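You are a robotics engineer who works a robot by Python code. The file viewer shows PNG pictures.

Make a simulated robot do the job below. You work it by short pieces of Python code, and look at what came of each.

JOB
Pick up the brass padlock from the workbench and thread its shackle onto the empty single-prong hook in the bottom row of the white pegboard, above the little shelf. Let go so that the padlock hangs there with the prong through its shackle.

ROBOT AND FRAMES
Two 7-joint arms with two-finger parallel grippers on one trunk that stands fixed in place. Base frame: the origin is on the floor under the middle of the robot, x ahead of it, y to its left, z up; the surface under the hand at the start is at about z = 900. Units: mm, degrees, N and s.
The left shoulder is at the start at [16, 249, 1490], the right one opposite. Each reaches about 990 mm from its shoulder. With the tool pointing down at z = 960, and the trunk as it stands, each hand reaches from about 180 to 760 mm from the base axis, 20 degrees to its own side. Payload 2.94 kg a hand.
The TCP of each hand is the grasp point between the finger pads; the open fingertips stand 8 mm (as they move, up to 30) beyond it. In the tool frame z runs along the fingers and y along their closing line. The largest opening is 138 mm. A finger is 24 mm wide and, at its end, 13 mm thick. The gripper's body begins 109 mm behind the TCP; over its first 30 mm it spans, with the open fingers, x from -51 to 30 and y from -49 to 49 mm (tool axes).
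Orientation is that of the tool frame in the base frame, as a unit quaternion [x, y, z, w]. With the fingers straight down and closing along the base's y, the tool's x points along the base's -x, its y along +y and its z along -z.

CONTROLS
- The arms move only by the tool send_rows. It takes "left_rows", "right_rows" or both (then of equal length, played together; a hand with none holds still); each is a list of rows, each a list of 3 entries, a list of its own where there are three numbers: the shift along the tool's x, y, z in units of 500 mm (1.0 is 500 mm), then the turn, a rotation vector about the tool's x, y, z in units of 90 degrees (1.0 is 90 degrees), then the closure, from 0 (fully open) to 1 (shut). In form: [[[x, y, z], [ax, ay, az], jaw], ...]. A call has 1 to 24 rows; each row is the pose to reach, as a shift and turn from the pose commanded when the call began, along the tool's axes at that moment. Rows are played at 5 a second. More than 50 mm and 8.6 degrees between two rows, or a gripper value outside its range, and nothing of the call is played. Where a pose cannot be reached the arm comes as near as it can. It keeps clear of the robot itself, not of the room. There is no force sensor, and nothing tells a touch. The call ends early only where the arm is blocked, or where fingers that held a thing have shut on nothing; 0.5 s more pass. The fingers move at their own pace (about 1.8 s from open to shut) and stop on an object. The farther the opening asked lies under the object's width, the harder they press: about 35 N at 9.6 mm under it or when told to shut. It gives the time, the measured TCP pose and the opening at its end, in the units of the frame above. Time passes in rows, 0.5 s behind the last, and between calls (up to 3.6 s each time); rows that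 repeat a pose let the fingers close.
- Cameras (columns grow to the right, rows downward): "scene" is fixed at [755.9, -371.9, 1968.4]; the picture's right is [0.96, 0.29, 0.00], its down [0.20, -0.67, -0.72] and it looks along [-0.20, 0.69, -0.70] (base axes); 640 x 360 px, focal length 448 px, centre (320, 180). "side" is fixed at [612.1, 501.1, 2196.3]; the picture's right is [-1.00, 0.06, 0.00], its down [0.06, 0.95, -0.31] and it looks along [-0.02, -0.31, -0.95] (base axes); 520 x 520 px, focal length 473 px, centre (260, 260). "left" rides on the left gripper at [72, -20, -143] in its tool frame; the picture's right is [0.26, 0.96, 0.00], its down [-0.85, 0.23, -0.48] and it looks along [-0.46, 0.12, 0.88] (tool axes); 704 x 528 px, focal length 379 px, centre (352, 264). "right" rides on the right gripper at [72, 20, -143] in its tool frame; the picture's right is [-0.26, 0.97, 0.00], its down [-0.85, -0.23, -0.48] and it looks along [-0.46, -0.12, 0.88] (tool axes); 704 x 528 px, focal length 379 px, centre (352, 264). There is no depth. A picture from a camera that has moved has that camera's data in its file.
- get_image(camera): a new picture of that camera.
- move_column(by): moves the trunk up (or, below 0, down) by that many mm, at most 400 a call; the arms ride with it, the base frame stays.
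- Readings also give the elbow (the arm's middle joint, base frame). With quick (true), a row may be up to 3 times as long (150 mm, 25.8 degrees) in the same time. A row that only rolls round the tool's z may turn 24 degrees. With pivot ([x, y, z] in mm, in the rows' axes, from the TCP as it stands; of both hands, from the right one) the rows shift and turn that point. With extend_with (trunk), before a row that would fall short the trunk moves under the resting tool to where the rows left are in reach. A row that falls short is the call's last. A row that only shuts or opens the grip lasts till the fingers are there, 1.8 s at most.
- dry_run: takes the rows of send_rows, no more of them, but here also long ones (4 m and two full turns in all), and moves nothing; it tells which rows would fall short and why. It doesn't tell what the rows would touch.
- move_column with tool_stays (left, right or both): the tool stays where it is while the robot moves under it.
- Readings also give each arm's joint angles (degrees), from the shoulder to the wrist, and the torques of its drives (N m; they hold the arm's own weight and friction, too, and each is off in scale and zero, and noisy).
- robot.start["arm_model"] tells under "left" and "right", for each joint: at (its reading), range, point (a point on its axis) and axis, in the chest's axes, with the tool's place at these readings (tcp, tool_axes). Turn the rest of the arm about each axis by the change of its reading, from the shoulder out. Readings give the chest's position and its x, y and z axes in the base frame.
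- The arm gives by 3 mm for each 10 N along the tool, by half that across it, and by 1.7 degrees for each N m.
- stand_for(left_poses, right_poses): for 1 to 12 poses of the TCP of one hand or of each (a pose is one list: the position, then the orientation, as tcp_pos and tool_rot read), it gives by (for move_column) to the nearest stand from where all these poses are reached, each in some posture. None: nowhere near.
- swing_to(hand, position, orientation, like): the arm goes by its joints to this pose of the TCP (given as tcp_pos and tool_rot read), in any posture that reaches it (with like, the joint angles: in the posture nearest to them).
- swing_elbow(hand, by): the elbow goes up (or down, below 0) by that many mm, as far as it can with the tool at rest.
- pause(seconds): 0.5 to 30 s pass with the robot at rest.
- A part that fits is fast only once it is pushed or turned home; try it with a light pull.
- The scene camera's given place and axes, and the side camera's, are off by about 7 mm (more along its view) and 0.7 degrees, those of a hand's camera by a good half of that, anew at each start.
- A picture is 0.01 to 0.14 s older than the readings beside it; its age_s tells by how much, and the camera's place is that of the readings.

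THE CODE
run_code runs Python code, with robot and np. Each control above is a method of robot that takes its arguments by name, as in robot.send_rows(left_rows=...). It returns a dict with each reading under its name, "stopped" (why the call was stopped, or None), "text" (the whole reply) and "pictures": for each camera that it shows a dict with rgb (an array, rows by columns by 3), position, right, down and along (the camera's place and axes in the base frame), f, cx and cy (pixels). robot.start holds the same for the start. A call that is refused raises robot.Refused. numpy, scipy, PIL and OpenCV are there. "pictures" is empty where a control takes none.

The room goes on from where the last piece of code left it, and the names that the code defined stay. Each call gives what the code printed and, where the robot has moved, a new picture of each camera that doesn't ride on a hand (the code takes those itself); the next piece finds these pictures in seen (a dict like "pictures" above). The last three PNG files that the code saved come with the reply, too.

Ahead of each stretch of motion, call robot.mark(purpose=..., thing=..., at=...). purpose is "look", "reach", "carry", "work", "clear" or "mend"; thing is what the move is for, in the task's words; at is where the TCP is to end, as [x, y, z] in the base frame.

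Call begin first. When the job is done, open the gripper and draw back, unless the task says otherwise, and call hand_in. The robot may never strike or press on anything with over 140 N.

Request:
begin()

```text
The code runs in /workdir/runs/start0.
time_s: 0.0
left_tcp_pos: [418.5, 384.3, 1561.7]
left_tool_rot: [0.0, 1.0, 0.001, 0.0]
left_opening: 138.0
left_joint angles: [-12.4, 136.3, 38.3, 102.7, 138.9, -95.2, 32.7]
left_joint torques: [13.19, 10.03, 9.54, -6.22, -1.42, -0.08, -0.02]
left_elbow: [84.0, 494.6, 1764.4]
right_tcp_pos: [497.4, -113.3, 1493.5]
right_tool_rot: [0.001, 1.0, 0.0, 0.0]
right_opening: 137.9
right_joint angles: [111.8, 57.0, -83.6, 87.0, -62.7, 96.9, -126.2]
right_joint torques: [21.07, 5.2, 9.91, -4.18, 1.07, 0.31, 0.13]
right_elbow: [324.6, -411.6, 1696.4]
trunk travel left (down, up): [-660.0, 74.0]
chest position: [1.0, -0.1, 1489.2]
chest axes: [[1.0, 0.0, -0.0016], [0.0, 1.0, -0.0001], [0.0016, 0.0001, 1.0]]
at 0 s; pictures: scene, side
```

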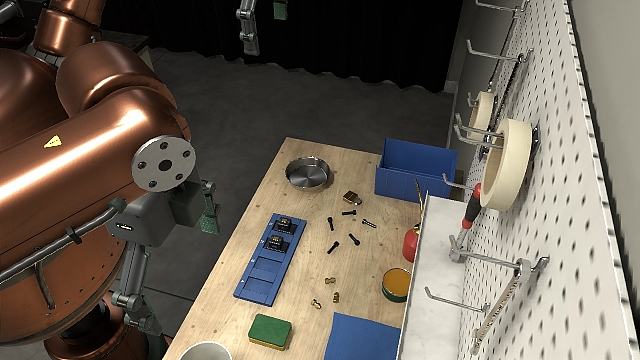

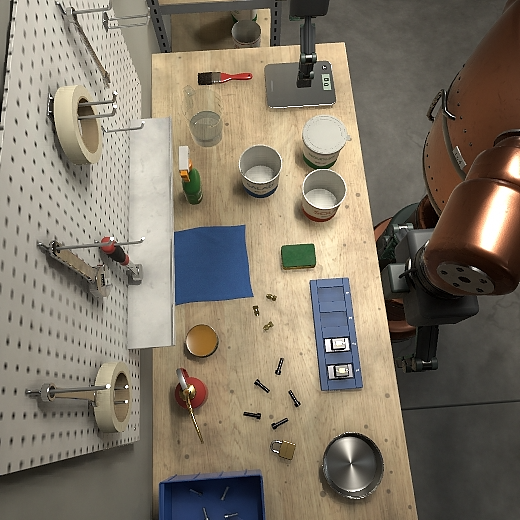

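```python
from PIL import Image
import json
print(robot.start.keys())
P = robot.start['pictures']
def save(p,name,crop=None,s=1):
    im=Image.fromarray(p['rgb'] if isinstance(p,dict) else p)
    if crop: im=im.crop(crop)
    if s!=1: im=im.resize((int(im.width*s),int(im.height*s)),Image.LANCZOS)
    im.save(name)
for k,v in P.items():
    print(k,{a:b for a,b in v.items() if a!='rgb'})
print(json.dumps(robot.start['arm_model'],default=lambda o:np.array(o).tolist()))
L0=robot.get_image(camera='left'); R0=robot.get_image(camera='right')
print(L0['text'])
save(P['scene'],'scene.png',s=2.5)
save(P['side'],'side.png',s=2.5)
save(np.hstack([L0['pictures']['left']['rgb'],R0['pictures']['right']['rgb']]),'hands.png')
```

```text
dict_keys(['stopped', 'text', 'time_s', 'left_tcp_pos', 'left_tool_rot', 'left_opening', 'left_joint angles', 'left_joint torques', 'left_elbow', 'right_tcp_pos', 'right_tool_rot', 'right_opening', 'right_joint angles', 'right_joint torques', 'right_elbow', 'trunk travel left (down, up)', 'chest position', 'chest axes', 'pictures', 'arm_model'])
scene {'position': array([ 755.9, -371.9, 1968.4]), 'right': array([0.9582, 0.286 , 0.    ]), 'down': array([ 0.1996, -0.6688, -0.7161]), 'along': array([-0.2048,  0.6862, -0.698 ]), 'f': 448.5, 'cx': 320.0, 'cy': 180.0, 'age_s': 0.098}
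right {'position': array([ 425.9,  -93. , 1636.7]), 'right': array([0.2636, 0.9646, 0.0024]), 'down': array([ 0.8483, -0.233 ,  0.4756]), 'along': array([ 0.4592, -0.1233, -0.8797]), 'f': 378.8, 'cx': 352.0, 'cy': 264.0, 'age_s': 0.048}
left {'position': array([ 344.9,  364.8, 1705.2]), 'right': array([-2.627e-01,  9.649e-01, -6.000e-04]), 'down': array([0.8474, 0.2311, 0.478 ]), 'along': array([ 0.4614,  0.125 , -0.8784]), 'f': 378.8, 'cx': 352.0, 'cy': 264.0, 'age_s': 0.024}
side {'position': array([ 612.1,  501.1, 2196.3]), 'right': array([-0.9979,  0.0649,  0.    ]), 'down': array([ 0.0618,  0.949 , -0.3093]), 'along': array([-0.0201, -0.3086, -0.951 ]), 'f': 473.1, 'cx': 260.0, 'cy': 260.0, 'age_s': 0.1}
{"left": {"at": [-12.41, 136.32, 38.3, 102.7, 138.89, -95.18, 32.72], "range": [[-66.0, 170.0], [-23.0, 147.0], [-147.0, 147.0], [2.0, 144.0], [-164.0, 164.0], [-115.0, 115.0], [-172.0, 172.0]], "point": [[19.6, 174.7, 0.2], [14.9, 248.5, 0.7], [26.7, 326.5, 80.7], [82.0, 495.8, 275.5], [184.1, 455.1, 309.5], [416.4, 383.8, 331.2], [416.5, 383.8, 276.2]], "axis": [[0.0001, -0.9553, -0.2957], [0.9767, 0.0635, -0.2051], [-0.1044, -0.6939, -0.7125], [0.4582, 0.6022, -0.6537], [-0.8381, 0.5376, -0.0922], [-0.5398, -0.8418, -0.0012], [-0.0022, 0.0, 1.0]], "slides": [false, false, false, false, false, false, false], "tcp": [417.0, 383.9, 74.2], "tool_axes": [[-1.0, -0.0008, -0.0022], [-0.0008, 1.0, 0.0], [0.0022, 0.0, -1.0]]}, "right": {"at": [111.82, 57.0, -83.61, 86.96, -62.7, 96.91, -126.17], "range": [[-66.0, 170.0], [-23.0, 147.0], [-147.0, 147.0], [2.0, 144.0], [-164.0, 164.0], [-115.0, 115.0], [-172.0, 172.0]], "point": [[19.6, -175.2, 0.1], [39.9, -240.2, 28.7], [120.0, -299.5, 80.7], [324.3, -411.4, 204.9], [410.7, -340.9, 233.0], [495.7, -114.1, 262.0], [495.9,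 -114.0, 207.0]], "axis": [[-0.0001, -0.9554, 0.2954], [0.372, -0.2742, -0.8868], [0.713, -0.5274, 0.4621], [-0.4358, 0.183, 0.8812], [0.5864, 0.8005, 0.1237], [-0.8066, 0.591, -0.0013], [0.003, 0.002, -1.0]], "slides": [false, false, false, false, false, false, false], "tcp": [496.5, -113.6, 5.0], "tool_axes": [[-1.0, 0.0011, -0.003], [0.001, 1.0, 0.002], [0.003, 0.002, -1.0]]}}
taken
at 0 s; pictures: scene.png, side.png, hands.png
```

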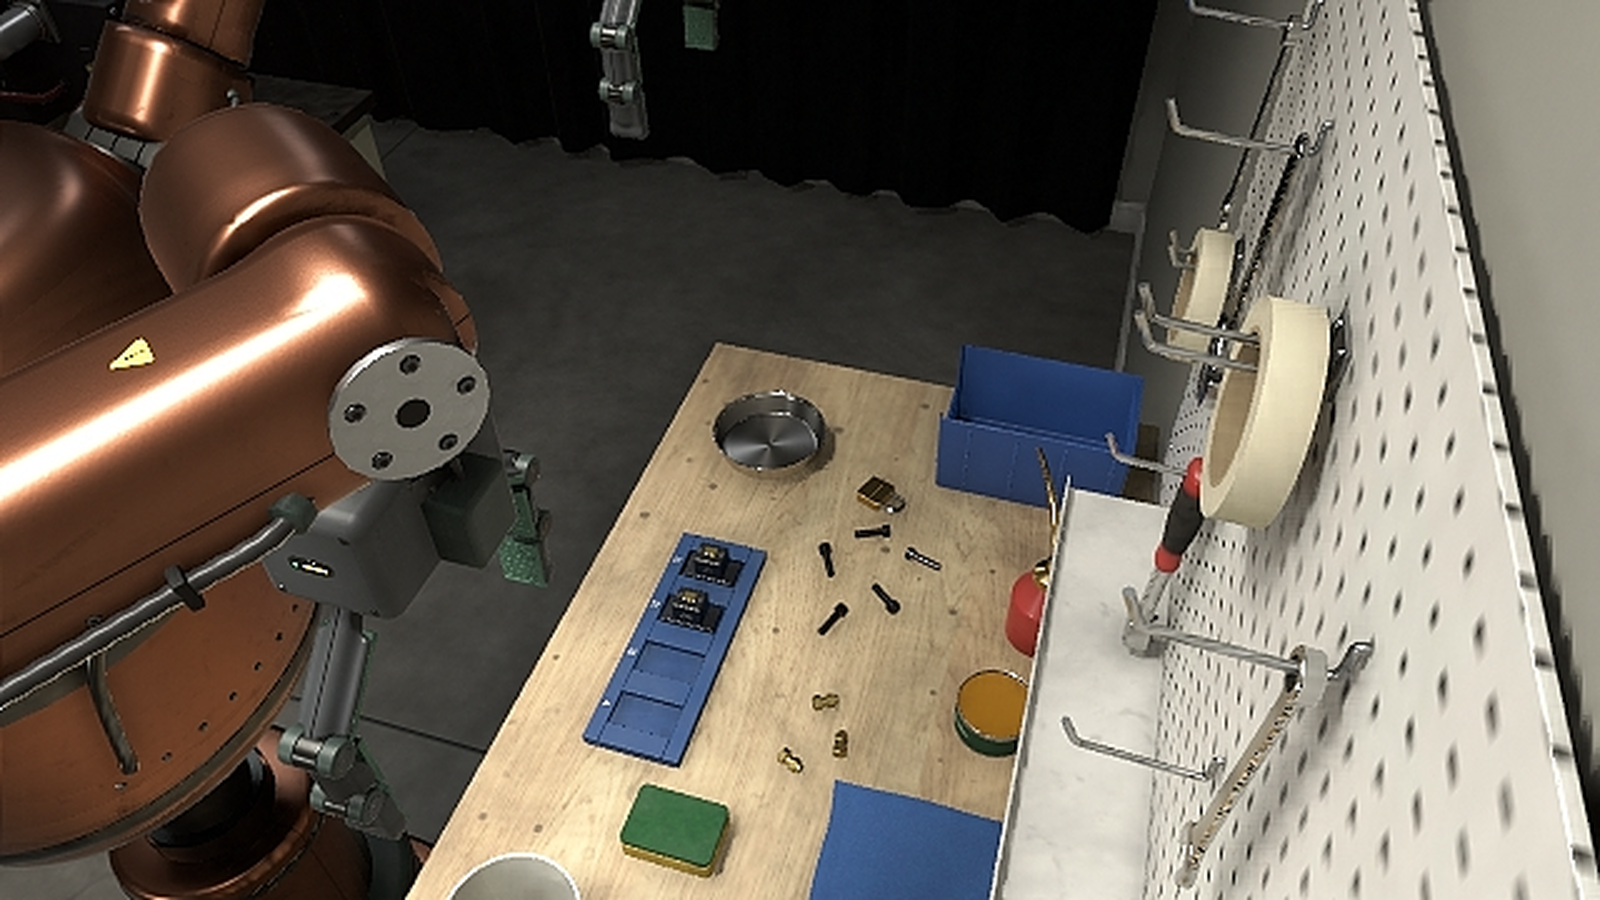

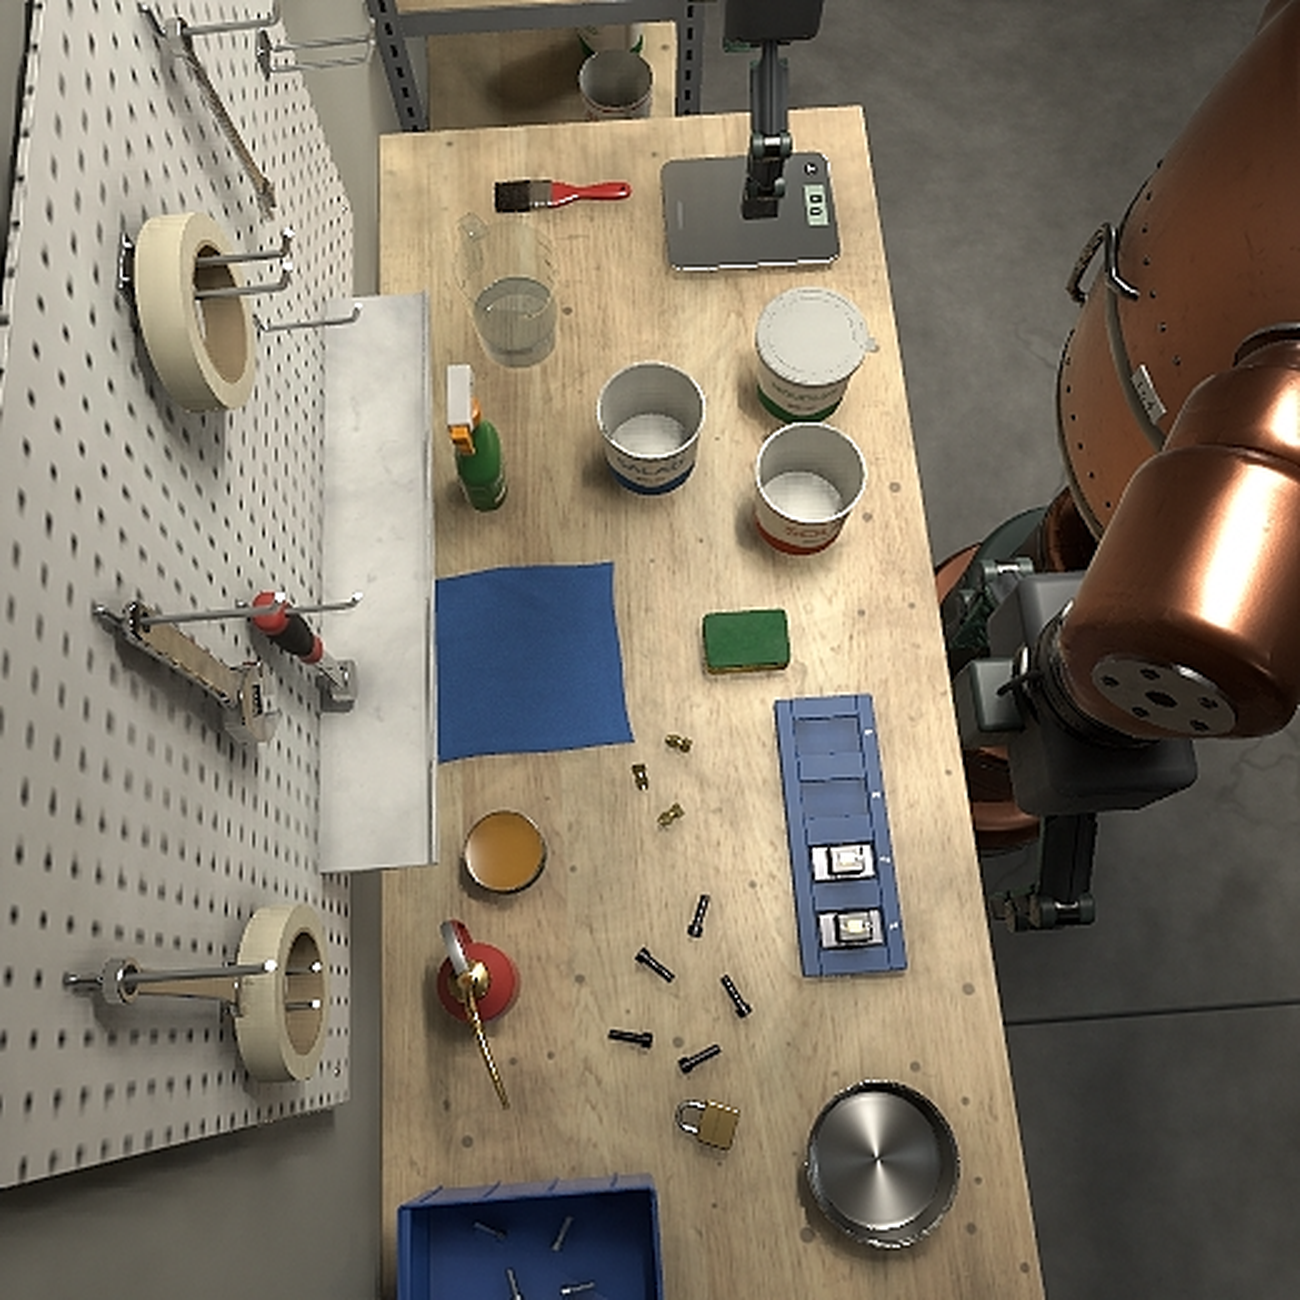

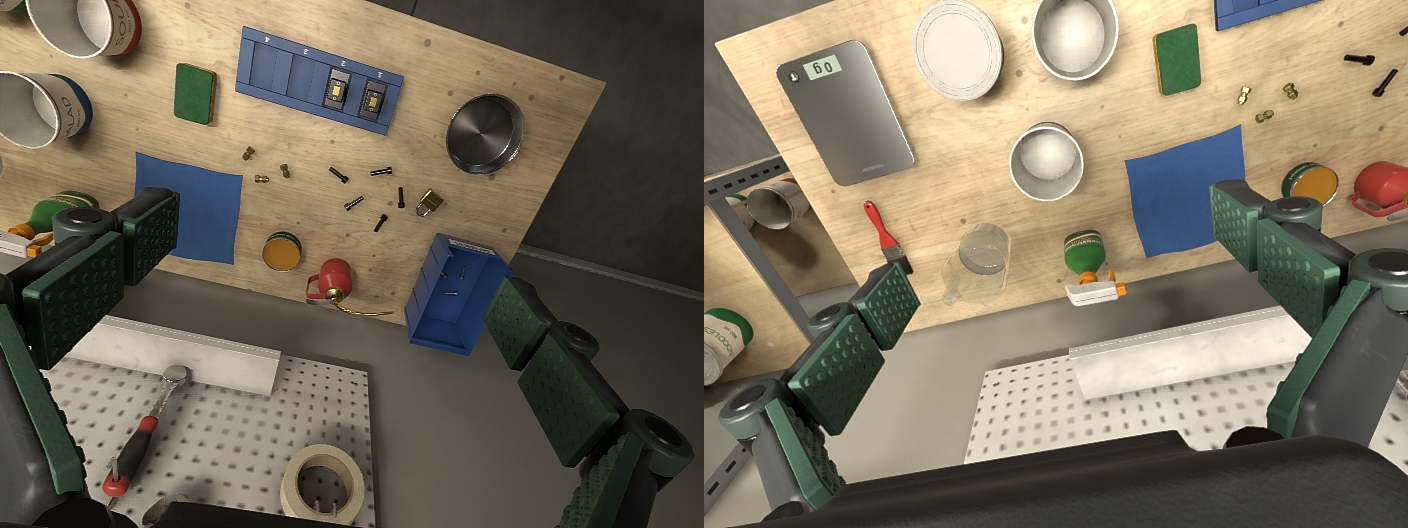

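```python
from scipy.spatial.transform import Rotation as Rot
def ray(p,u,v):
    d=np.array(p['along'])+np.array(p['right'])*(u-p['cx'])/p['f']+np.array(p['down'])*(v-p['cy'])/p['f']
    return np.array(p['position'],float),d/np.linalg.norm(d)
def onz(p,u,v,z):
    o,d=ray(p,u,v); return o+d*(z-o[2])/d[2]
def tri(*obs):
    A=np.zeros((3,3));b=np.zeros(3);rs=[]
    for p,u,v in obs:
        o,d=ray(p,u,v);M=np.eye(3)-np.outer(d,d);A+=M;b+=M@o;rs.append((o,M))
    X=np.linalg.solve(A,b)
    return X.round(1),[round(float(np.linalg.norm(M@(X-o))),1) for o,M in rs]
def proj(p,X):
    d=np.array(X,float)-p['position'];z=d@p['along']
    return np.stack([p['cx']+p['f']*(d@p['right'])/z,p['cy']+p['f']*(d@p['down'])/z],-1)
S=P['scene'];D=P['side'];Lp=L0['pictures']['left'];Rp=R0['pictures']['right']
def crop(p,c,s):
    im=Image.fromarray(p['rgb']).crop(c); return np.array(im.resize((im.width*s,im.height*s),Image.BICUBIC))
save(np.hstack([crop(S,(330,175,380,225),12),crop(D,(258,425,308,475),12),crop(Lp,(405,178,455,228),12)]),'a.png')
save(np.vstack([crop(S,(410,275,510,325),12),crop(D,(70,105,170,155),12)]),'b.png')
print(tri((S,427,288),(D,143,123)),tri((S,430,296),(D,142,128)),tri((S,484,310),(D,106,131)))
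print(tri((S,351,197),(D,287,450),(Lp,431,199)))
```

```text
(array([ 796. ,  -18.7, 1449.4]), [2.8, 2.8]) (array([ 802.2,  -19.2, 1433.3]), [3.3, 3.3]) (array([ 871.5,  -19. , 1431.1]), [5.0, 5.0])
(array([558.2, 594.1, 935.4]), [11.6, 8.2, 3.9])
at 0 s; pictures: a.png, b.png
```

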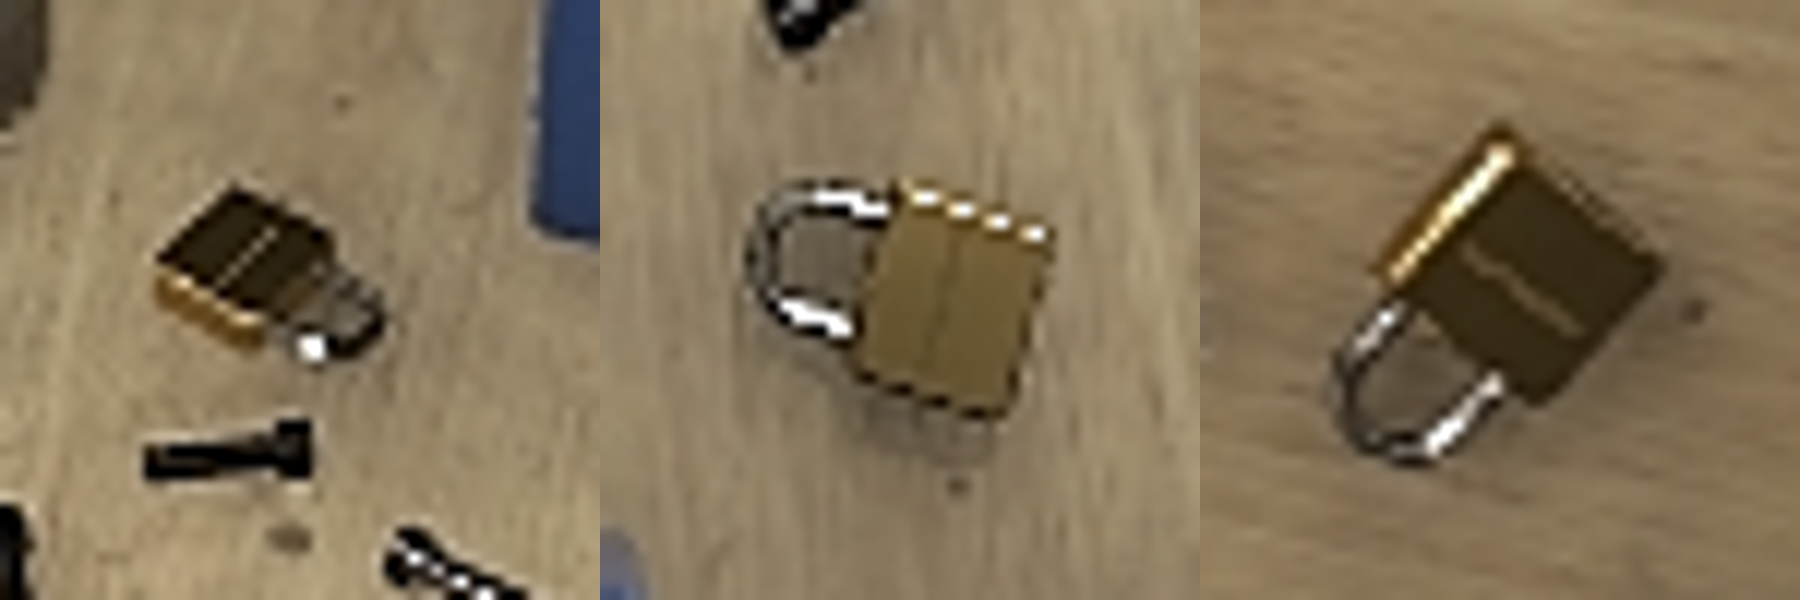

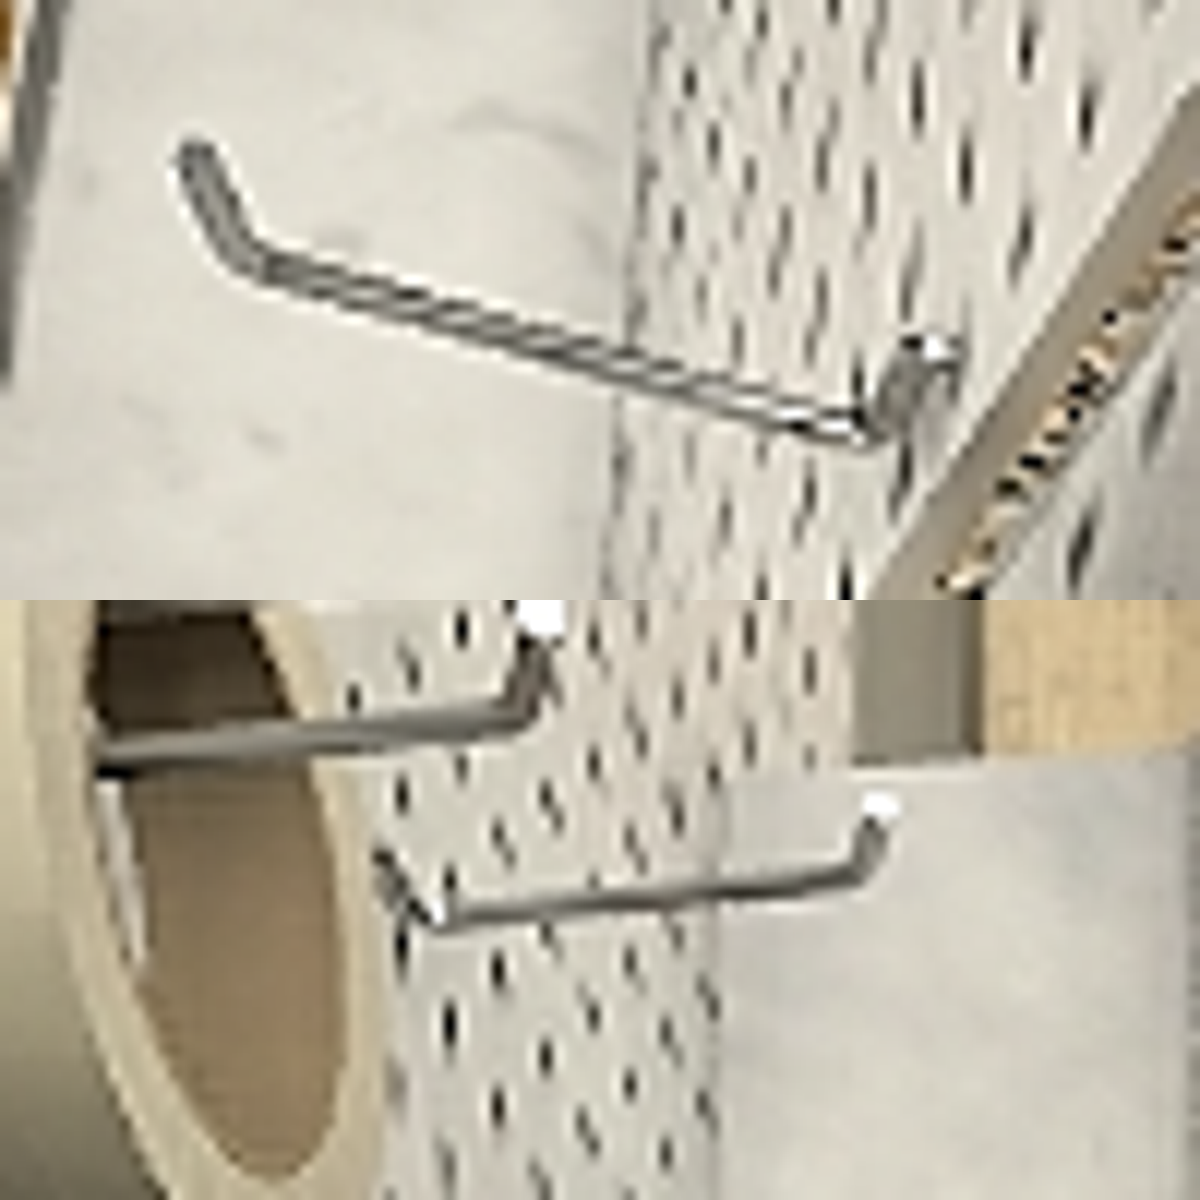

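```python
import cv2
def rect(p,x0,x1,y0,y1,z,res=1.0):
    xs=np.arange(x0,x1,res);ys=np.arange(y0,y1,res)
    Y,X=np.meshgrid(ys,xs)
    uv=proj(p,np.stack([X,Y,np.full_like(X,z)],-1).astype(float))
    return cv2.remap(p['rgb'],(uv[...,0]-0.5).astype(np.float32),(uv[...,1]-0.5).astype(np.float32),cv2.INTER_CUBIC)
rs=[rect(p,150.,950.,-400.,850.,900.) for p in (S,D,Lp,Rp)]
save(np.vstack([np.hstack(rs[:2]),np.hstack(rs[2:])]),'a.png',s=0.75)
# shelf corners
print(tri((S,1069/2.5,480/2.5),(D,436/2.5,862/2.5),(Lp,281,351)))
print(tri((D,428/2.5,291/2.5),(Rp,1069-704,348)))
print(tri((D,321/2.5,871/2.5),(Lp,271,395)))
```

```text
(array([ 777.8,  363.2, 1244.1]), [10.8, 5.4, 7.1])
(array([ 773.5, -172.5, 1236.1]), [8.1, 8.1])
(array([ 864.5,  362.4, 1248.7]), [1.6, 1.6])
at 0 s; pictures: a.png
```

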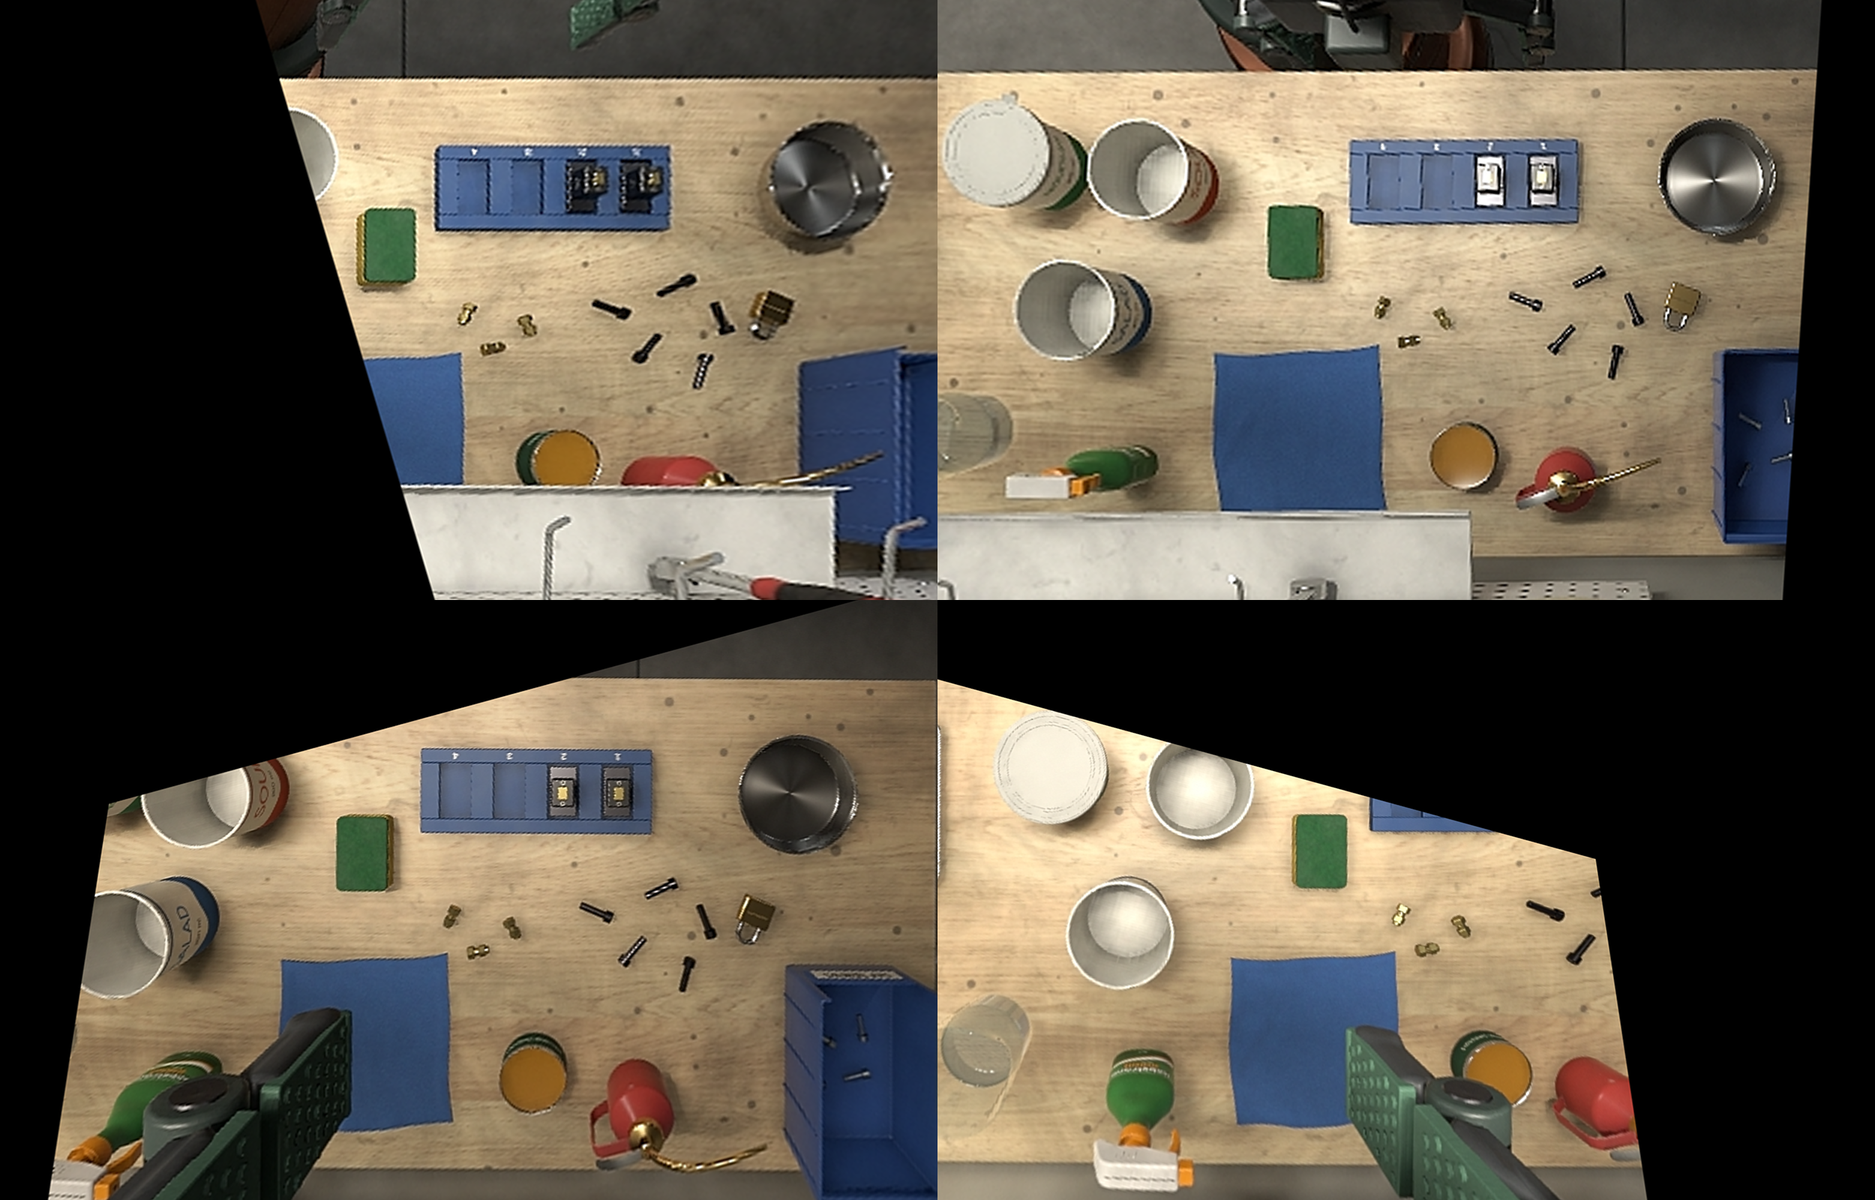

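```python
Rdown=Rot.from_quat([0,1,0,0])
def ori(yaw,pitch_down):  # pitch_down 90 = straight down, 0 = pointing ahead
    return Rot.from_euler('z',yaw,degrees=True)*Rot.from_euler('y',-(90-pitch_down),degrees=True)*Rdown
def pose(p,R): return [list(map(float,p)),list(map(float,R.as_quat()))]
def flat(p,R): return list(map(float,p))+list(map(float,R.as_quat()))
print(ori(0,0).as_matrix().round(2))
tests={'grasp':[([562,603,930],ori(-16,90)),([562,603,1060],ori(-16,90))],
 'hang':[([740,-19,1445],ori(0,35)),([820,-19,1400],ori(0,0)),([680,-19,1400],ori(0,0))]}
tests['all']=tests['grasp']+tests['hang']
for k,v in tests.items():
    try: print(k,robot.stand_for(left_poses=[flat(*a) for a in v])['text'])
    except Exception as e: print(k,e)
def rows_from(p0,R0,poses):
    out=[]
    for p,R,j in poses:
        out.append([list(map(float,R0.inv().apply(np.array(p,float)-p0)/500)),list(map(float,(R0.inv()*R).as_rotvec(degrees=True)/90)),float(j)])
    return out
st=robot.start
cmd={h:[np.array(st[h+'_tcp_pos']),Rot.from_quat(st[h+'_tool_rot']),0.0] for h in('left','right')}
print(robot.dry_run(left_rows=rows_from(*cmd['left'][:2],[([562,603,1060],ori(-16,90),0.5),([562,603,930],ori(-16,90),0.5)]))['text'])
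```

```text
[[-0.  0.  1.]
 [ 0.  1.  0.]
 [-1.  0. -0.]]
grasp by: -300.0
hang by: -200.0
all by: -200.0
left hand would fall short: row 1, 2 (row 1: joint 1, 2 at its end (1 is at the shoulder); short by 145.0 mm and 4.0 degrees; another posture of the arm reaches the last pose; with extend_with the robot looks for a place from which the rows are in reach)
at 0 s; pictures: scene, side
```

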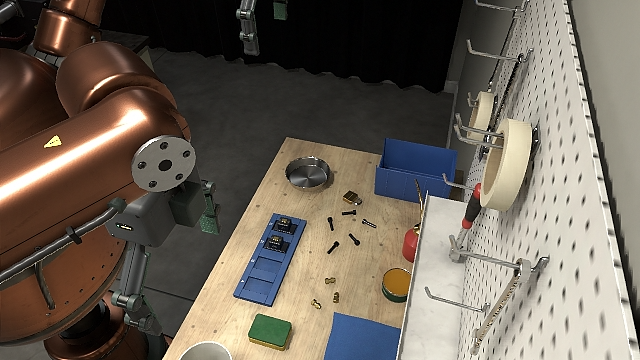

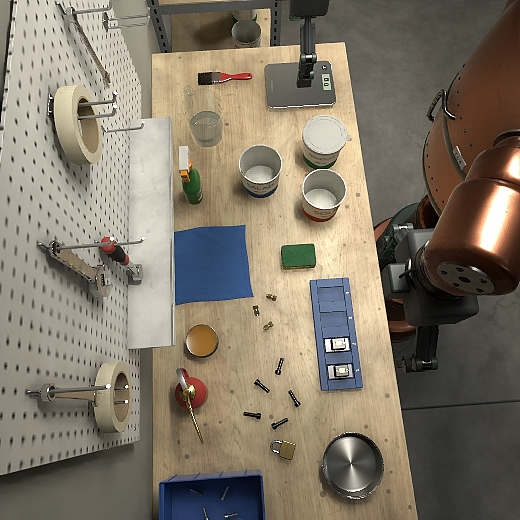

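```python
from scipy.optimize import least_squares
AM=st['arm_model']
def rod(a,t):
    K=np.array([[0,-a[2],a[1]],[a[2],0,-a[0]],[-a[1],a[0],0]]);return np.eye(3)+np.sin(t)*K+(1-np.cos(t))*K@K
def fk(h,q,chest):
    m=AM[h];R=np.eye(3);t=np.array(chest,float);pts=[];axs=[]
    for i in range(7):
        a=np.array(m['axis'][i]);a=a/np.linalg.norm(a);p=np.array(m['point'][i])
        pts.append(R@p+t);axs.append(R@a)
        Ri=rod(a,np.radians(q[i]-m['at'][i]))
        t=t+R@(p-Ri@p);R=R@Ri
    return R@np.array(m['tcp'])+t,R@np.array(m['tool_axes']).T,np.array(pts),np.array(axs)
def ik(h,p,R,q0,chest,w=0.02):
    rg=np.array(AM[h]['range']);Rm=R.as_matrix();q0=np.clip(q0,rg[:,0]+1.1,rg[:,1]-1.1)
    def f(q):
        a,b,_,_=fk(h,q,chest)
        return np.r_[a-p,Rot.from_matrix(b@Rm.T).as_rotvec()*300,w*(q-q0)]
    r=least_squares(f,q0,bounds=(rg[:,0]+1,rg[:,1]-1),max_nfev=60)
    return r.x,np.linalg.norm(r.fun[:6])
rng=np.random.default_rng(0);rg=np.array(AM['left']['range'])
ch=np.array([1,0,1289.])
for name,(p,R) in {'grasp':([562,603,930],ori(-16,90)),'thread':([770,-19,1445],ori(0,35)),'hang':([820,-19,1400],ori(0,0))}.items():
    print(name);sol=[]
    for i in range(40):
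        q,e=ik('left',np.array(p,float),R,rng.uniform(rg[:,0],rg[:,1]),ch)
        if e<1: sol.append(q)
    for q in sorted(sol,key=lambda q:(q[5]>0,q[0])): print(q.round(0),fk('left',q,ch)[2][3].round(0),round(min((q-rg[:,0]).min(),(rg[:,1]-q).min())))
```

```text
grasp
[  32.   56.  -14.   75.   59. -101.  -11.] [ 213.  538. 1137.] 14
[  32.   44.    3.   73.   40. -110.  -21.] [ 237.  490. 1091.] 5
[  33.   43.    4.   72.   38. -111.  -22.] [ 240.  486. 1089.] 4
[ 43.  73. -48.  78.  83. -82.  -4.] [ 208.  576. 1239.] 33
[  50.   19.   48.   61.  -21. -110.  -55.] [ 338.  349. 1096.] 5
[  51.   19.   50.   61.  -23. -110.  -57.] [ 341.  345. 1099.] 5
[ 59.  78. -75.  78.  96. -71.  -4.] [ 222.  574. 1298.] 44
[ 68.  15.  86.  55. -60. -94. -70.] [ 391.  300. 1177.] 21
[ 68.  79. -90.  78. 102. -66.  -5.] [ 232.  567. 1324.] 49
[ 78.  17. 107.  54. -81. -83. -74.] [ 407.  295. 1232.] 32
[ 83.  19. 119.  54. -92. -77. -74.] [ 411.  299. 1261.] 28
[  93.   28.  146.   55. -121.  -63.  -70.] [ 408.  325. 1330.] 1
[  33.   51.    9.   57. -142.  105.  142.] [ 228.  521. 1124.] 10
[  33.   51.    9.   57. -142.  104.  143.] [ 228.  522. 1125.] 11
[  34.   57.   -4.   55. -129.   99.  147.] [ 221.  541. 1152.] 16
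[  34.   41.   27.   61. -163.  111.  133.] [ 247.  481. 1090.] 1
[  34.   41.   27.   61. -163.  111.  133.] [ 247.  481. 1090.] 1
[ 61.  76. -82.  54. -74.  71. 152.] [ 233.  567. 1294.] 20
[ 66.  13.  93.  77. 117.  97.  89.] [ 384.  294. 1156.] 18
[ 88.  20. 125.  78.  87.  72.  83.] [ 414.  293. 1292.] 22
[  92.   71. -146.   59.  -31.   52.  139.] [ 279.  526. 1379.] 1
[  92.   71. -146.   59.  -31.   52.  139.] [ 279.  526. 1379.] 1
[ 93.  24. 134.  78.  79.  65.  84.] [ 412.  309. 1328.] 13
[ 96.  28. 139.  77.  73.  60.  85.] [ 407.  323. 1349.] 8
[ 97.  29. 142.  77.  69.  58.  86.] [ 404.  330. 1359.] 5
[ 99.  33. 146.  76.  64.  55.  89.] [ 398.  345. 1374.] 1
thread
[  91.   -2.   -9.   65.   -0. -100.   32.] [ 395.  112. 1309.] 15
[  91.    5.  -20.   68.   11. -100.   40.] [ 406.  147. 1320.] 15
[  92.    9.  -26.   69.   18. -100.   44.] [ 410.  167. 1330.] 15
[ 92.  -8.   2.  63. -12. -98.  25.] [ 380.   77. 1305.] 15
[ 94.  15. -35.  71.  27. -98.  50.] [ 413.  196. 1349.] 17
[ 94. -14.  14.  61. -24. -95.  19.] [ 363.   46. 1309.] 9
[ 95. -15.  16.  60. -25. -95.  19.] [ 361.   42. 1310.] 8
[ 97.  21. -45.  73.  38. -95.  57.] [ 412.  225. 1378.] 20
[ 98. -19.  28.  59. -35. -91.  14.] [ 344.   18. 1319.] 4
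[ 99.  24. -49.  74.  42. -93.  60.] [ 410.  236. 1392.] 22
[101. -22.  36.  58. -41. -89.  11.] [ 334.    4. 1327.] 1
[101. -22.  36.  58. -41. -89.  11.] [ 334.    4. 1327.] 1
[114.  34. -78.  78.  65. -77.  72.] [ 374.  270. 1489.] 38
[ 127.   35. -100.   79.   79.  -62.   77.] [ 332.  256. 1556.] 43
[ 127.   35. -101.   79.   79.  -62.   77.] [ 332.  256. 1556.] 43
[ 142.   29. -125.   79.   98.  -45.   78.] [ 278.  203. 1610.] 22
[ 144.  -22.  139.   55. -111.  -51.    3.] [ 230.  -42. 1483.] 1
[  91.   -4.   16.   69.  163.  100. -171.] [ 394.  110. 1306.] 1
[  91.   -4.   16.   69.  163.  100. -171.] [ 394.  110. 1306.] 1
[ 98. -22.  48.  75. 135.  91. 171.] [ 341.   14. 1311.] 1
[ 98. -22.  48.  75. 134.  91. 171.] [ 341.   13. 1311.] 1
[ 98. -22.  48.  75. 134.  91. 171.] [ 341.   13. 1311.] 1
[ 115.   32.  -71.   55. -112.   75. -130.] [ 370.  257. 1498.] 40
[ 119.   33.  -81.   55. -104.   70. -129.] [ 358.  254. 1519.] 43
[ 127.   33.  -99.   54.  -89.   62. -128.] [ 334.  242. 1554.] 43
[ 137.   30. -124.   55.  -66.   50. -131.] [ 299.  212. 1592.] 23
[ 142.   26. -137.   57.  -51.   44. -135.] [ 280.  189. 1606.] 10
[ 145.   23. -146.   58.  -40.   39. -139.] [ 267.  172. 1614.] 1
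hang
[ 66. -10. -10.  74. -35. -57.  36.] [ 354.  105. 1149.] 13
[ 66. -12.  -7.  74. -37. -56.  34.] [ 350.   96. 1148.] 11
[ 67.  -4. -18.  75. -30. -60.  42.] [ 369.  137. 1154.] 19
[ 67.  -0. -23.  75. -27. -62.  46.] [ 378.  158. 1161.] 23
[ 68. -22.   7.  73. -44. -50.  25.] [ 323.   46. 1155.] 1
[ 68. -22.   7.  73. -44. -50.  25.] [ 323.   46. 1155.] 1
[ 68. -22.   7.  73. -44. -50.  25.] [ 323.   46. 1155.] 1
[ 69.   6. -31.  77. -22. -65.  53.] [ 391.  191. 1177.] 29
[ 69.   7. -32.  77. -21. -65.  54.] [ 392.  193. 1179.] 30
[ 70.   7. -32.  77. -21. -66.  54.] [ 393.  195. 1180.] 30
[ 76.  18. -49.  79. -10. -69.  69.] [ 410.  250. 1232.] 41
[ 78.  22. -54.  80.  -7. -70.  73.] [ 413.  263. 1252.] 45
[101.  34. -92.  85.  12. -68. 104.] [ 402.  297. 1406.] 47
[ 124.   31. -125.   87.   24.  -58.  131.] [ 356.  243. 1523.] 22
[  65.  -13.   10.   86.  153.   57. -171.] [ 350.  102. 1142.] 1
[  68.    4.  -10.   84.  163.   65. -151.] [ 390.  193. 1174.] 1
[  68.    4.  -10.   84.  163.   65. -151.] [ 390.  193. 1174.] 1
[  68.    5.  -10.   84.  163.   65. -151.] [ 390.  193. 1174.] 1
[ 101.   34.  -72.   79. -163.   67.  -98.] [ 401.  292. 1413.] 1
[ 101.   34.  -72.   79. -163.   67.  -98.] [ 401.  292. 1413.] 1
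[ 101.   34.  -72.   79. -163.   67.  -98.] [ 401.  292. 1414.] 1
[ 127.   28. -113.   75. -144.   55.  -70.] [ 345.  217. 1538.] 20
[ 131.   25. -121.   74. -140.   52.  -64.] [ 331.  192. 1553.] 24
[ 136.   20. -132.   73. -135.   47.  -56.] [ 311.  155. 1567.] 15
at 0 s; pictures: none, as the robot has not moved
```

```python
q0=np.array(st['left_joint angles'])
for like in ([68,79,-90,78,102,-66,-5],[50,85,-55,90,100,-80,0],[40,85,-35,90,100,-90,0]):
    q1,e=ik('left',np.array([555,598,1050.]),ori(-16,90),np.array(like,float),ch)
    print(q1.round(0),e)
    for s in np.linspace(0,1,9):
        a,b,pts,_=fk('left',q0+(q1-q0)*s,ch);print('  ',a.round(0),b[:,2].round(2),pts[3].round(0))
```

```text
[ 78.  86. -86.  84. 103. -78.  -4.] 0.001446394296230458
   [ 418.  384. 1363.] [ 0. -0. -1.] [  83.  496. 1564.]
   [ 423.  467. 1359.] [ 0.09 -0.05 -0.99] [  52.  528. 1539.]
   [ 424.  538. 1331.] [ 0.15 -0.1  -0.98] [  36.  557. 1504.]
   [ 430.  589. 1285.] [ 0.18 -0.15 -0.97] [  35.  580. 1466.]
   [ 444.  618. 1226.] [ 0.18 -0.18 -0.97] [  50.  597. 1429.]
   [ 466.  627. 1165.] [ 0.15 -0.2  -0.97] [  78.  606. 1397.]
   [ 493.  620. 1111.] [ 0.1  -0.18 -0.98] [ 116.  605. 1376.]
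   [ 524.  607. 1070.] [ 0.04 -0.12 -0.99] [ 159.  595. 1368.]
   [ 555.  598. 1050.] [ 0. -0. -1.] [ 203.  576. 1374.]
[ 57.  83. -56.  84.  94. -88.  -2.] 0.002338222482243873
   [ 418.  384. 1363.] [ 0. -0. -1.] [  83.  496. 1564.]
   [ 424.  463. 1361.] [ 0.09 -0.03 -1.  ] [  58.  528. 1537.]
   [ 427.  533. 1339.] [ 0.14 -0.06 -0.99] [  44.  557. 1502.]
   [ 431.  587. 1299.] [ 0.17 -0.09 -0.98] [  42.  581. 1463.]
   [ 442.  623. 1247.] [ 0.17 -0.12 -0.98] [  53.  599. 1423.]
   [ 461.  639. 1189.] [ 0.14 -0.13 -0.98] [  77.  609. 1386.]
   [ 487.  637. 1133.] [ 0.09 -0.12 -0.99] [ 110.  610. 1355.]
   [ 519.  621. 1085.] [ 0.04 -0.08 -1.  ] [ 151.  603. 1332.]
   [ 555.  598. 1050.] [ 0. -0. -1.] [ 196.  586. 1319.]
[ 48.  79. -41.  84.  87. -94.  -2.] 0.0031402163727269985
   [ 418.  384. 1363.] [ 0. -0. -1.] [  83.  496. 1564.]
   [ 424.  463. 1363.] [ 0.09 -0.03 -1.  ] [  60.  530. 1535.]
   [ 427.  533. 1343.] [ 0.14 -0.05 -0.99] [  47.  560. 1498.]
   [ 431.  589. 1305.] [ 0.17 -0.07 -0.98] [  46.  585. 1456.]
   [ 441.  627. 1254.] [ 0.16 -0.09 -0.98] [  57.  602. 1413.]
   [ 459.  645. 1197.] [ 0.14 -0.1  -0.99] [  79.  612. 1372.]
   [ 485.  644. 1140.] [ 0.09 -0.1  -0.99] [ 111.  613. 1335.]
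   [ 518.  627. 1089.] [ 0.04 -0.06 -1.  ] [ 152.  604. 1305.]
   [ 555.  598. 1050.] [ 0. -0. -1.] [ 197.  586. 1284.]
at 0 s; pictures: none, as the robot has not moved
```

```python
log=[]
def snap(r,cams=('left',)):
    d={'r':r}
    for c in cams: d[c]=robot.get_image(camera=c)['pictures'][c]
    log.append(d);return d
robot.mark(purpose='reach',thing='brass padlock',at=[558,600,1040])
r=robot.move_column(by=-200);print(r['text'])
s1=snap(r,('left','right','scene','side'))
if r['stopped'] is None:
    r=robot.swing_to(hand='left',position=[558,600,1040],orientation=list(ori(-16,90).as_quat()),like=[70,85,-75,84,100,-80,-3]);print(r['text'])
    s2=snap(r,('left','scene','side'))
    save(s2['left'],'a.png',s=2)
```

```text
time_s: 3.1
left_tcp_pos: [419.0, 384.1, 1361.5]
left_tool_rot: [0.0, 1.0, 0.001, 0.001]
left_opening: 138.0
left_joint angles: [-5.1, 136.6, 32.7, 104.6, 140.3, -94.4, 32.3]
left_joint torques: [11.87, 10.93, 8.64, -6.22, -1.53, 0.0, -0.05]
left_elbow: [80.0, 495.2, 1567.1]
right_tcp_pos: [498.2, -114.8, 1294.3]
right_tool_rot: [0.001, 1.0, 0.0, 0.0]
right_opening: 137.9
right_joint angles: [97.8, 52.5, -57.5, 87.8, -75.3, 111.3, -119.0]
right_joint torques: [21.35, 5.51, 10.59, -2.17, 0.99, 0.41, 0.19]
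right_elbow: [374.4, -410.6, 1415.4]
trunk travel left (down, up): [-460.0, 274.0]
chest position: [11.8, -0.6, 1289.6]
chest axes: [[0.9995, 0.0, -0.0312], [0.0, 1.0, -0.0001], [0.0312, 0.0001, 0.9995]]
time_s: 6.9
left_tcp_pos: [558.1, 600.9, 1039.8]
left_tool_rot: [0.139, 0.99, 0.001, -0.001]
left_opening: 138.0
left_joint angles: [67.5, 86.9, -71.4, 85.7, 98.8, -80.9, -2.5]
left_joint torques: [21.38, 13.24, 13.09, -1.43, -1.61, -0.17, -0.12]
left_elbow: [202.1, 585.0, 1350.3]
right_tcp_pos: [498.0, -113.0, 1293.1]
right_tool_rot: [0.001, 1.0, 0.0, 0.0]
right_opening: 137.9
right_joint angles: [97.8, 52.5, -57.5, 87.8, -75.2, 111.3, -119.0]
right_joint torques: [21.74, 6.41, 10.4, -2.45, 1.02, 0.35, 0.09]
right_elbow: [372.8, -408.0, 1414.9]
trunk travel left (down, up): [-460.0, 274.0]
chest position: [10.8, 0.0, 1288.7]
chest axes: [[0.9995, 0.0, -0.0314], [0.0, 1.0, -0.0003], [0.0314, 0.0003, 0.9995]]
at 7 s; pictures: scene, side, a.png
```

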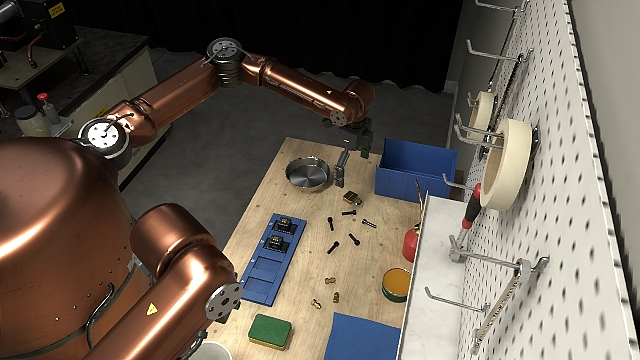

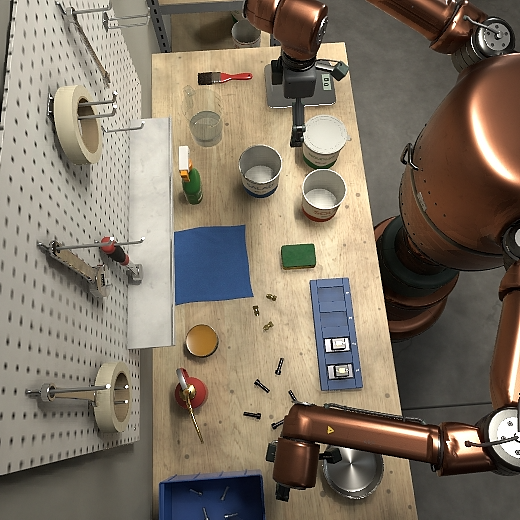

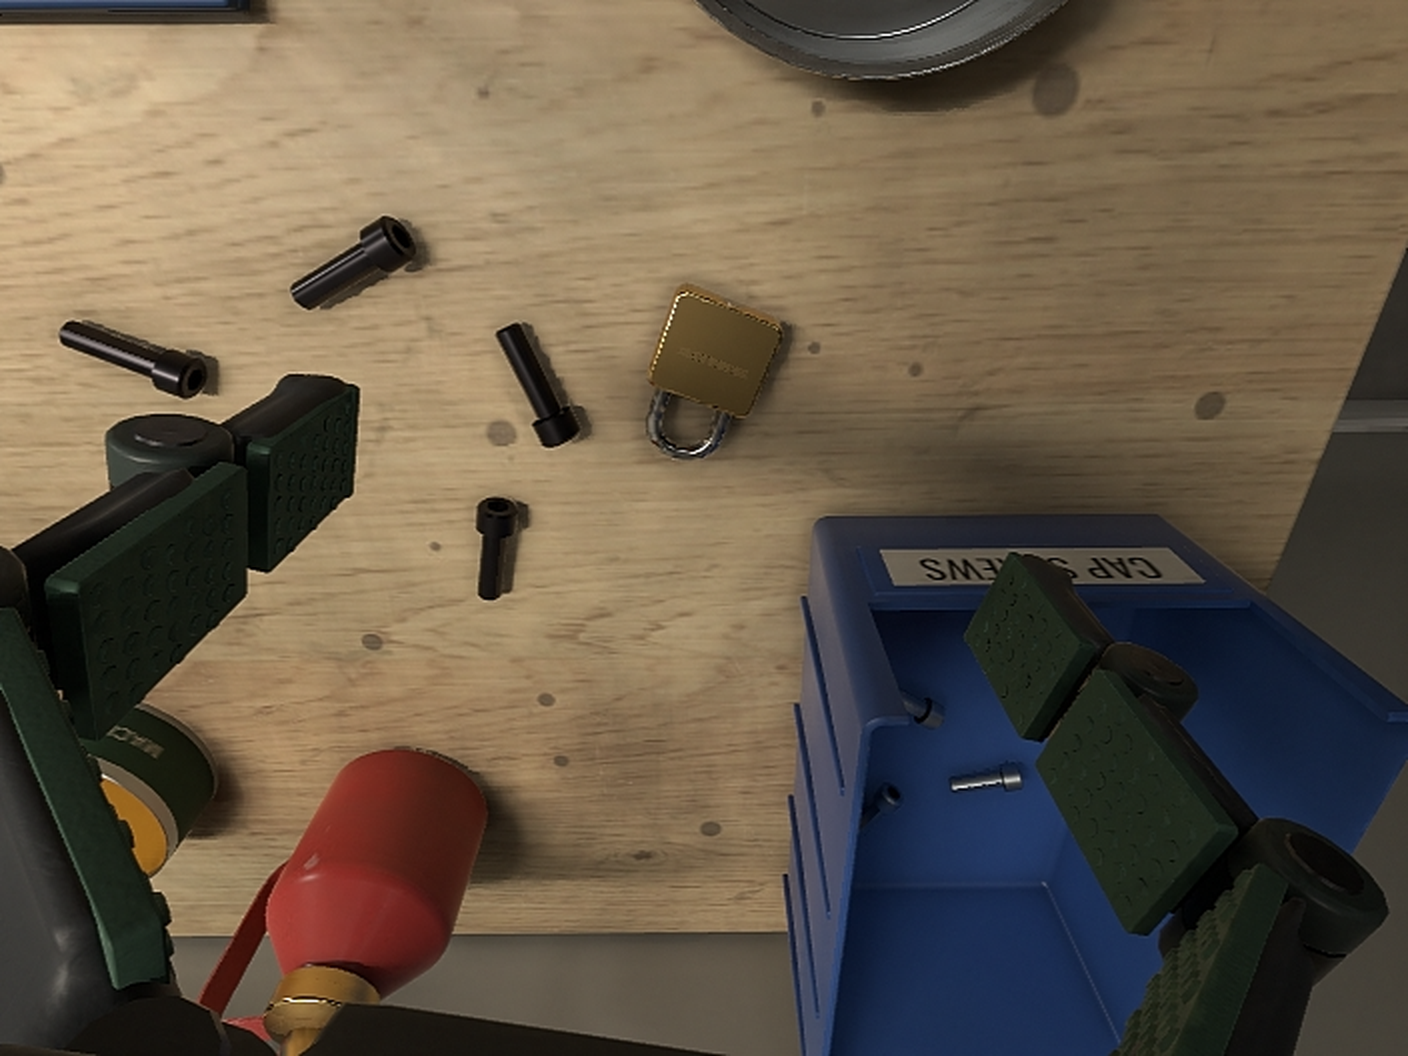

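```python
views=[('left',Lp),('left',s1['left']),('left',s2['left']),('right',Rp),('right',s1['right']),('scene',S),('side',D)]
X0,X1,Y0,Y1=240.,900.,-600.,880.
def prep(p,z=900.,sg=1.5):
    g=cv2.cvtColor(rect(p,X0,X1,Y0,Y1,z),cv2.COLOR_RGB2GRAY).astype(np.float32)
    rgb=cv2.GaussianBlur(rect(p,X0,X1,Y0,Y1,z).astype(np.float32),(0,0),1.0)
    rr=(rgb[...,0]+1)/(rgb[...,2]+1);rg_=(rgb[...,0]+1)/(rgb[...,1]+1)
    m=((rr>1.12)&(rr<2.0)&(rg_>1.0)&(rg_<1.4)&(g>55)).astype(np.uint8)
    g=np.log(g+10)
    return cv2.GaussianBlur(g,(0,0),sg)-cv2.GaussianBlur(g,(0,0),7),m
def match(pa,pb,h=20,sr=40,step=20,th=0.62):
    A,ma=prep(pa);B,mb=prep(pb);out=[]
    for i in range(h+2,A.shape[0]-h-2,step):
        for j in range(h+2,A.shape[1]-h-2,step):
            if ma[max(i-h-4,0):i+h+5,max(j-h-4,0):j+h+5].mean()<0.995: continue
            i0,j0=max(i-h-sr,0),max(j-h-sr,0)
            res=cv2.matchTemplate(B[i0:i+h+sr+1,j0:j+h+sr+1],A[i-h:i+h+1,j-h:j+h+1],cv2.TM_CCOEFF_NORMED)
            _,mx,_,(b,a)=cv2.minMaxLoc(res)
            if mx<th or a in(0,res.shape[0]-1) or b in (0,res.shape[1]-1): continue
            ii,jj=i0+a+h,j0+b+h
            if mb[ii-h:ii+h+1,jj-h:jj+h+1].mean()<0.99: continue
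            da=0.5*(res[a-1,b]-res[a+1,b])/(res[a-1,b]-2*mx+res[a+1,b]);db=0.5*(res[a,b-1]-res[a,b+1])/(res[a,b-1]-2*mx+res[a,b+1])
            out.append(np.r_[proj(pa,[X0+i,Y0+j,900]),proj(pb,[X0+ii+da,Y0+jj+db,900])])
    return np.array(out)
M={}
for a in range(len(views)):
    for b in range(a+1,len(views)):
        m=match(views[a][1],views[b][1])
        if len(m)>5: M[a,b]=m
print({k:len(v) for k,v in M.items()})
names=['left','right','scene','side']
def corr(p,d):
    B=np.stack([p['right'],p['down'],p['along']],1);U,_,Vt=np.linalg.svd(B);B=U@Vt
    q=dict(p);q['position']=p['position']+B@d[:3];B2=B@Rot.from_rotvec(d[3:6],degrees=True).as_matrix()
    q['right'],q['down'],q['along']=B2.T;return q
def onzv(p,uv,z):
    d=p['along']+np.outer((uv[:,0]-p['cx'])/p['f'],p['right'])+np.outer((uv[:,1]-p['cy'])/p['f'],p['down'])
    return p['position']+d*((z-p['position'][2])/d[:,2])[:,None]
sig=np.r_[[2.5,2.5,3,.3,.3,.3]*2,[5,5,8,.5,.5,.5]*2]
def resid(x):
    V=[corr(p,x[6*names.index(n):][:6]) for n,p in views];o=[]
    for (a,b),m in M.items():
        o.append((onzv(V[a],m[:,:2],x[24])-onzv(V[b],m[:,2:],x[24]))[:,:2].ravel())
    return np.concatenate(o)
def rob(e,c): return np.sign(e)*c*np.sqrt(np.log1p((e/c)**2))
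x=np.r_[np.zeros(24),900.]
for c in (5,1.):
    sol=least_squares(lambda x:np.r_[rob(resid(x),c)/1.0,x[:24]/sig],x);x=sol.x
print(x[:24].reshape(4,6).round(2),x[24]);print(np.median(abs(resid(x))))
sd=np.sqrt(np.diag(np.linalg.inv(sol.jac.T@sol.jac)));print(sd[:24].reshape(4,6).round(2),sd[24])
cal={n:x[6*i:6*i+6] for i,n in enumerate(names)};zb=x[24]
save(crop(s2['left'],(300,130,410,240),10),'a.png')
```

```text
{(0, 1): 445, (0, 2): 144, (0, 3): 200, (0, 4): 127, (0, 5): 329, (0, 6): 415, (1, 2): 136, (1, 3): 151, (1, 4): 83, (1, 5): 305, (1, 6): 337, (2, 3): 15, (2, 5): 107, (2, 6): 109, (3, 4): 400, (3, 5): 105, (3, 6): 342, (4, 5): 37, (4, 6): 240, (5, 6): 293}
[[  1.1   -5.47  -0.85   0.43   0.47  -0.13]
 [  1.23  -5.19 -10.     0.07  -0.56  -0.35]
 [ -8.06  -3.29   4.26  -0.29  -0.34   0.19]
 [  5.47   2.97  -4.69  -0.41   0.02   0.46]] 904.2309392018146
0.2251438243843893
[[1.24 1.23 1.72 0.01 0.04 0.08]
 [1.22 1.06 1.66 0.01 0.04 0.08]
 [0.71 1.54 1.5  0.02 0.07 0.06]
 [1.2  1.29 1.8  0.02 0.05 0.09]] 1.8583969381038983
at 7 s; pictures: a.png
```

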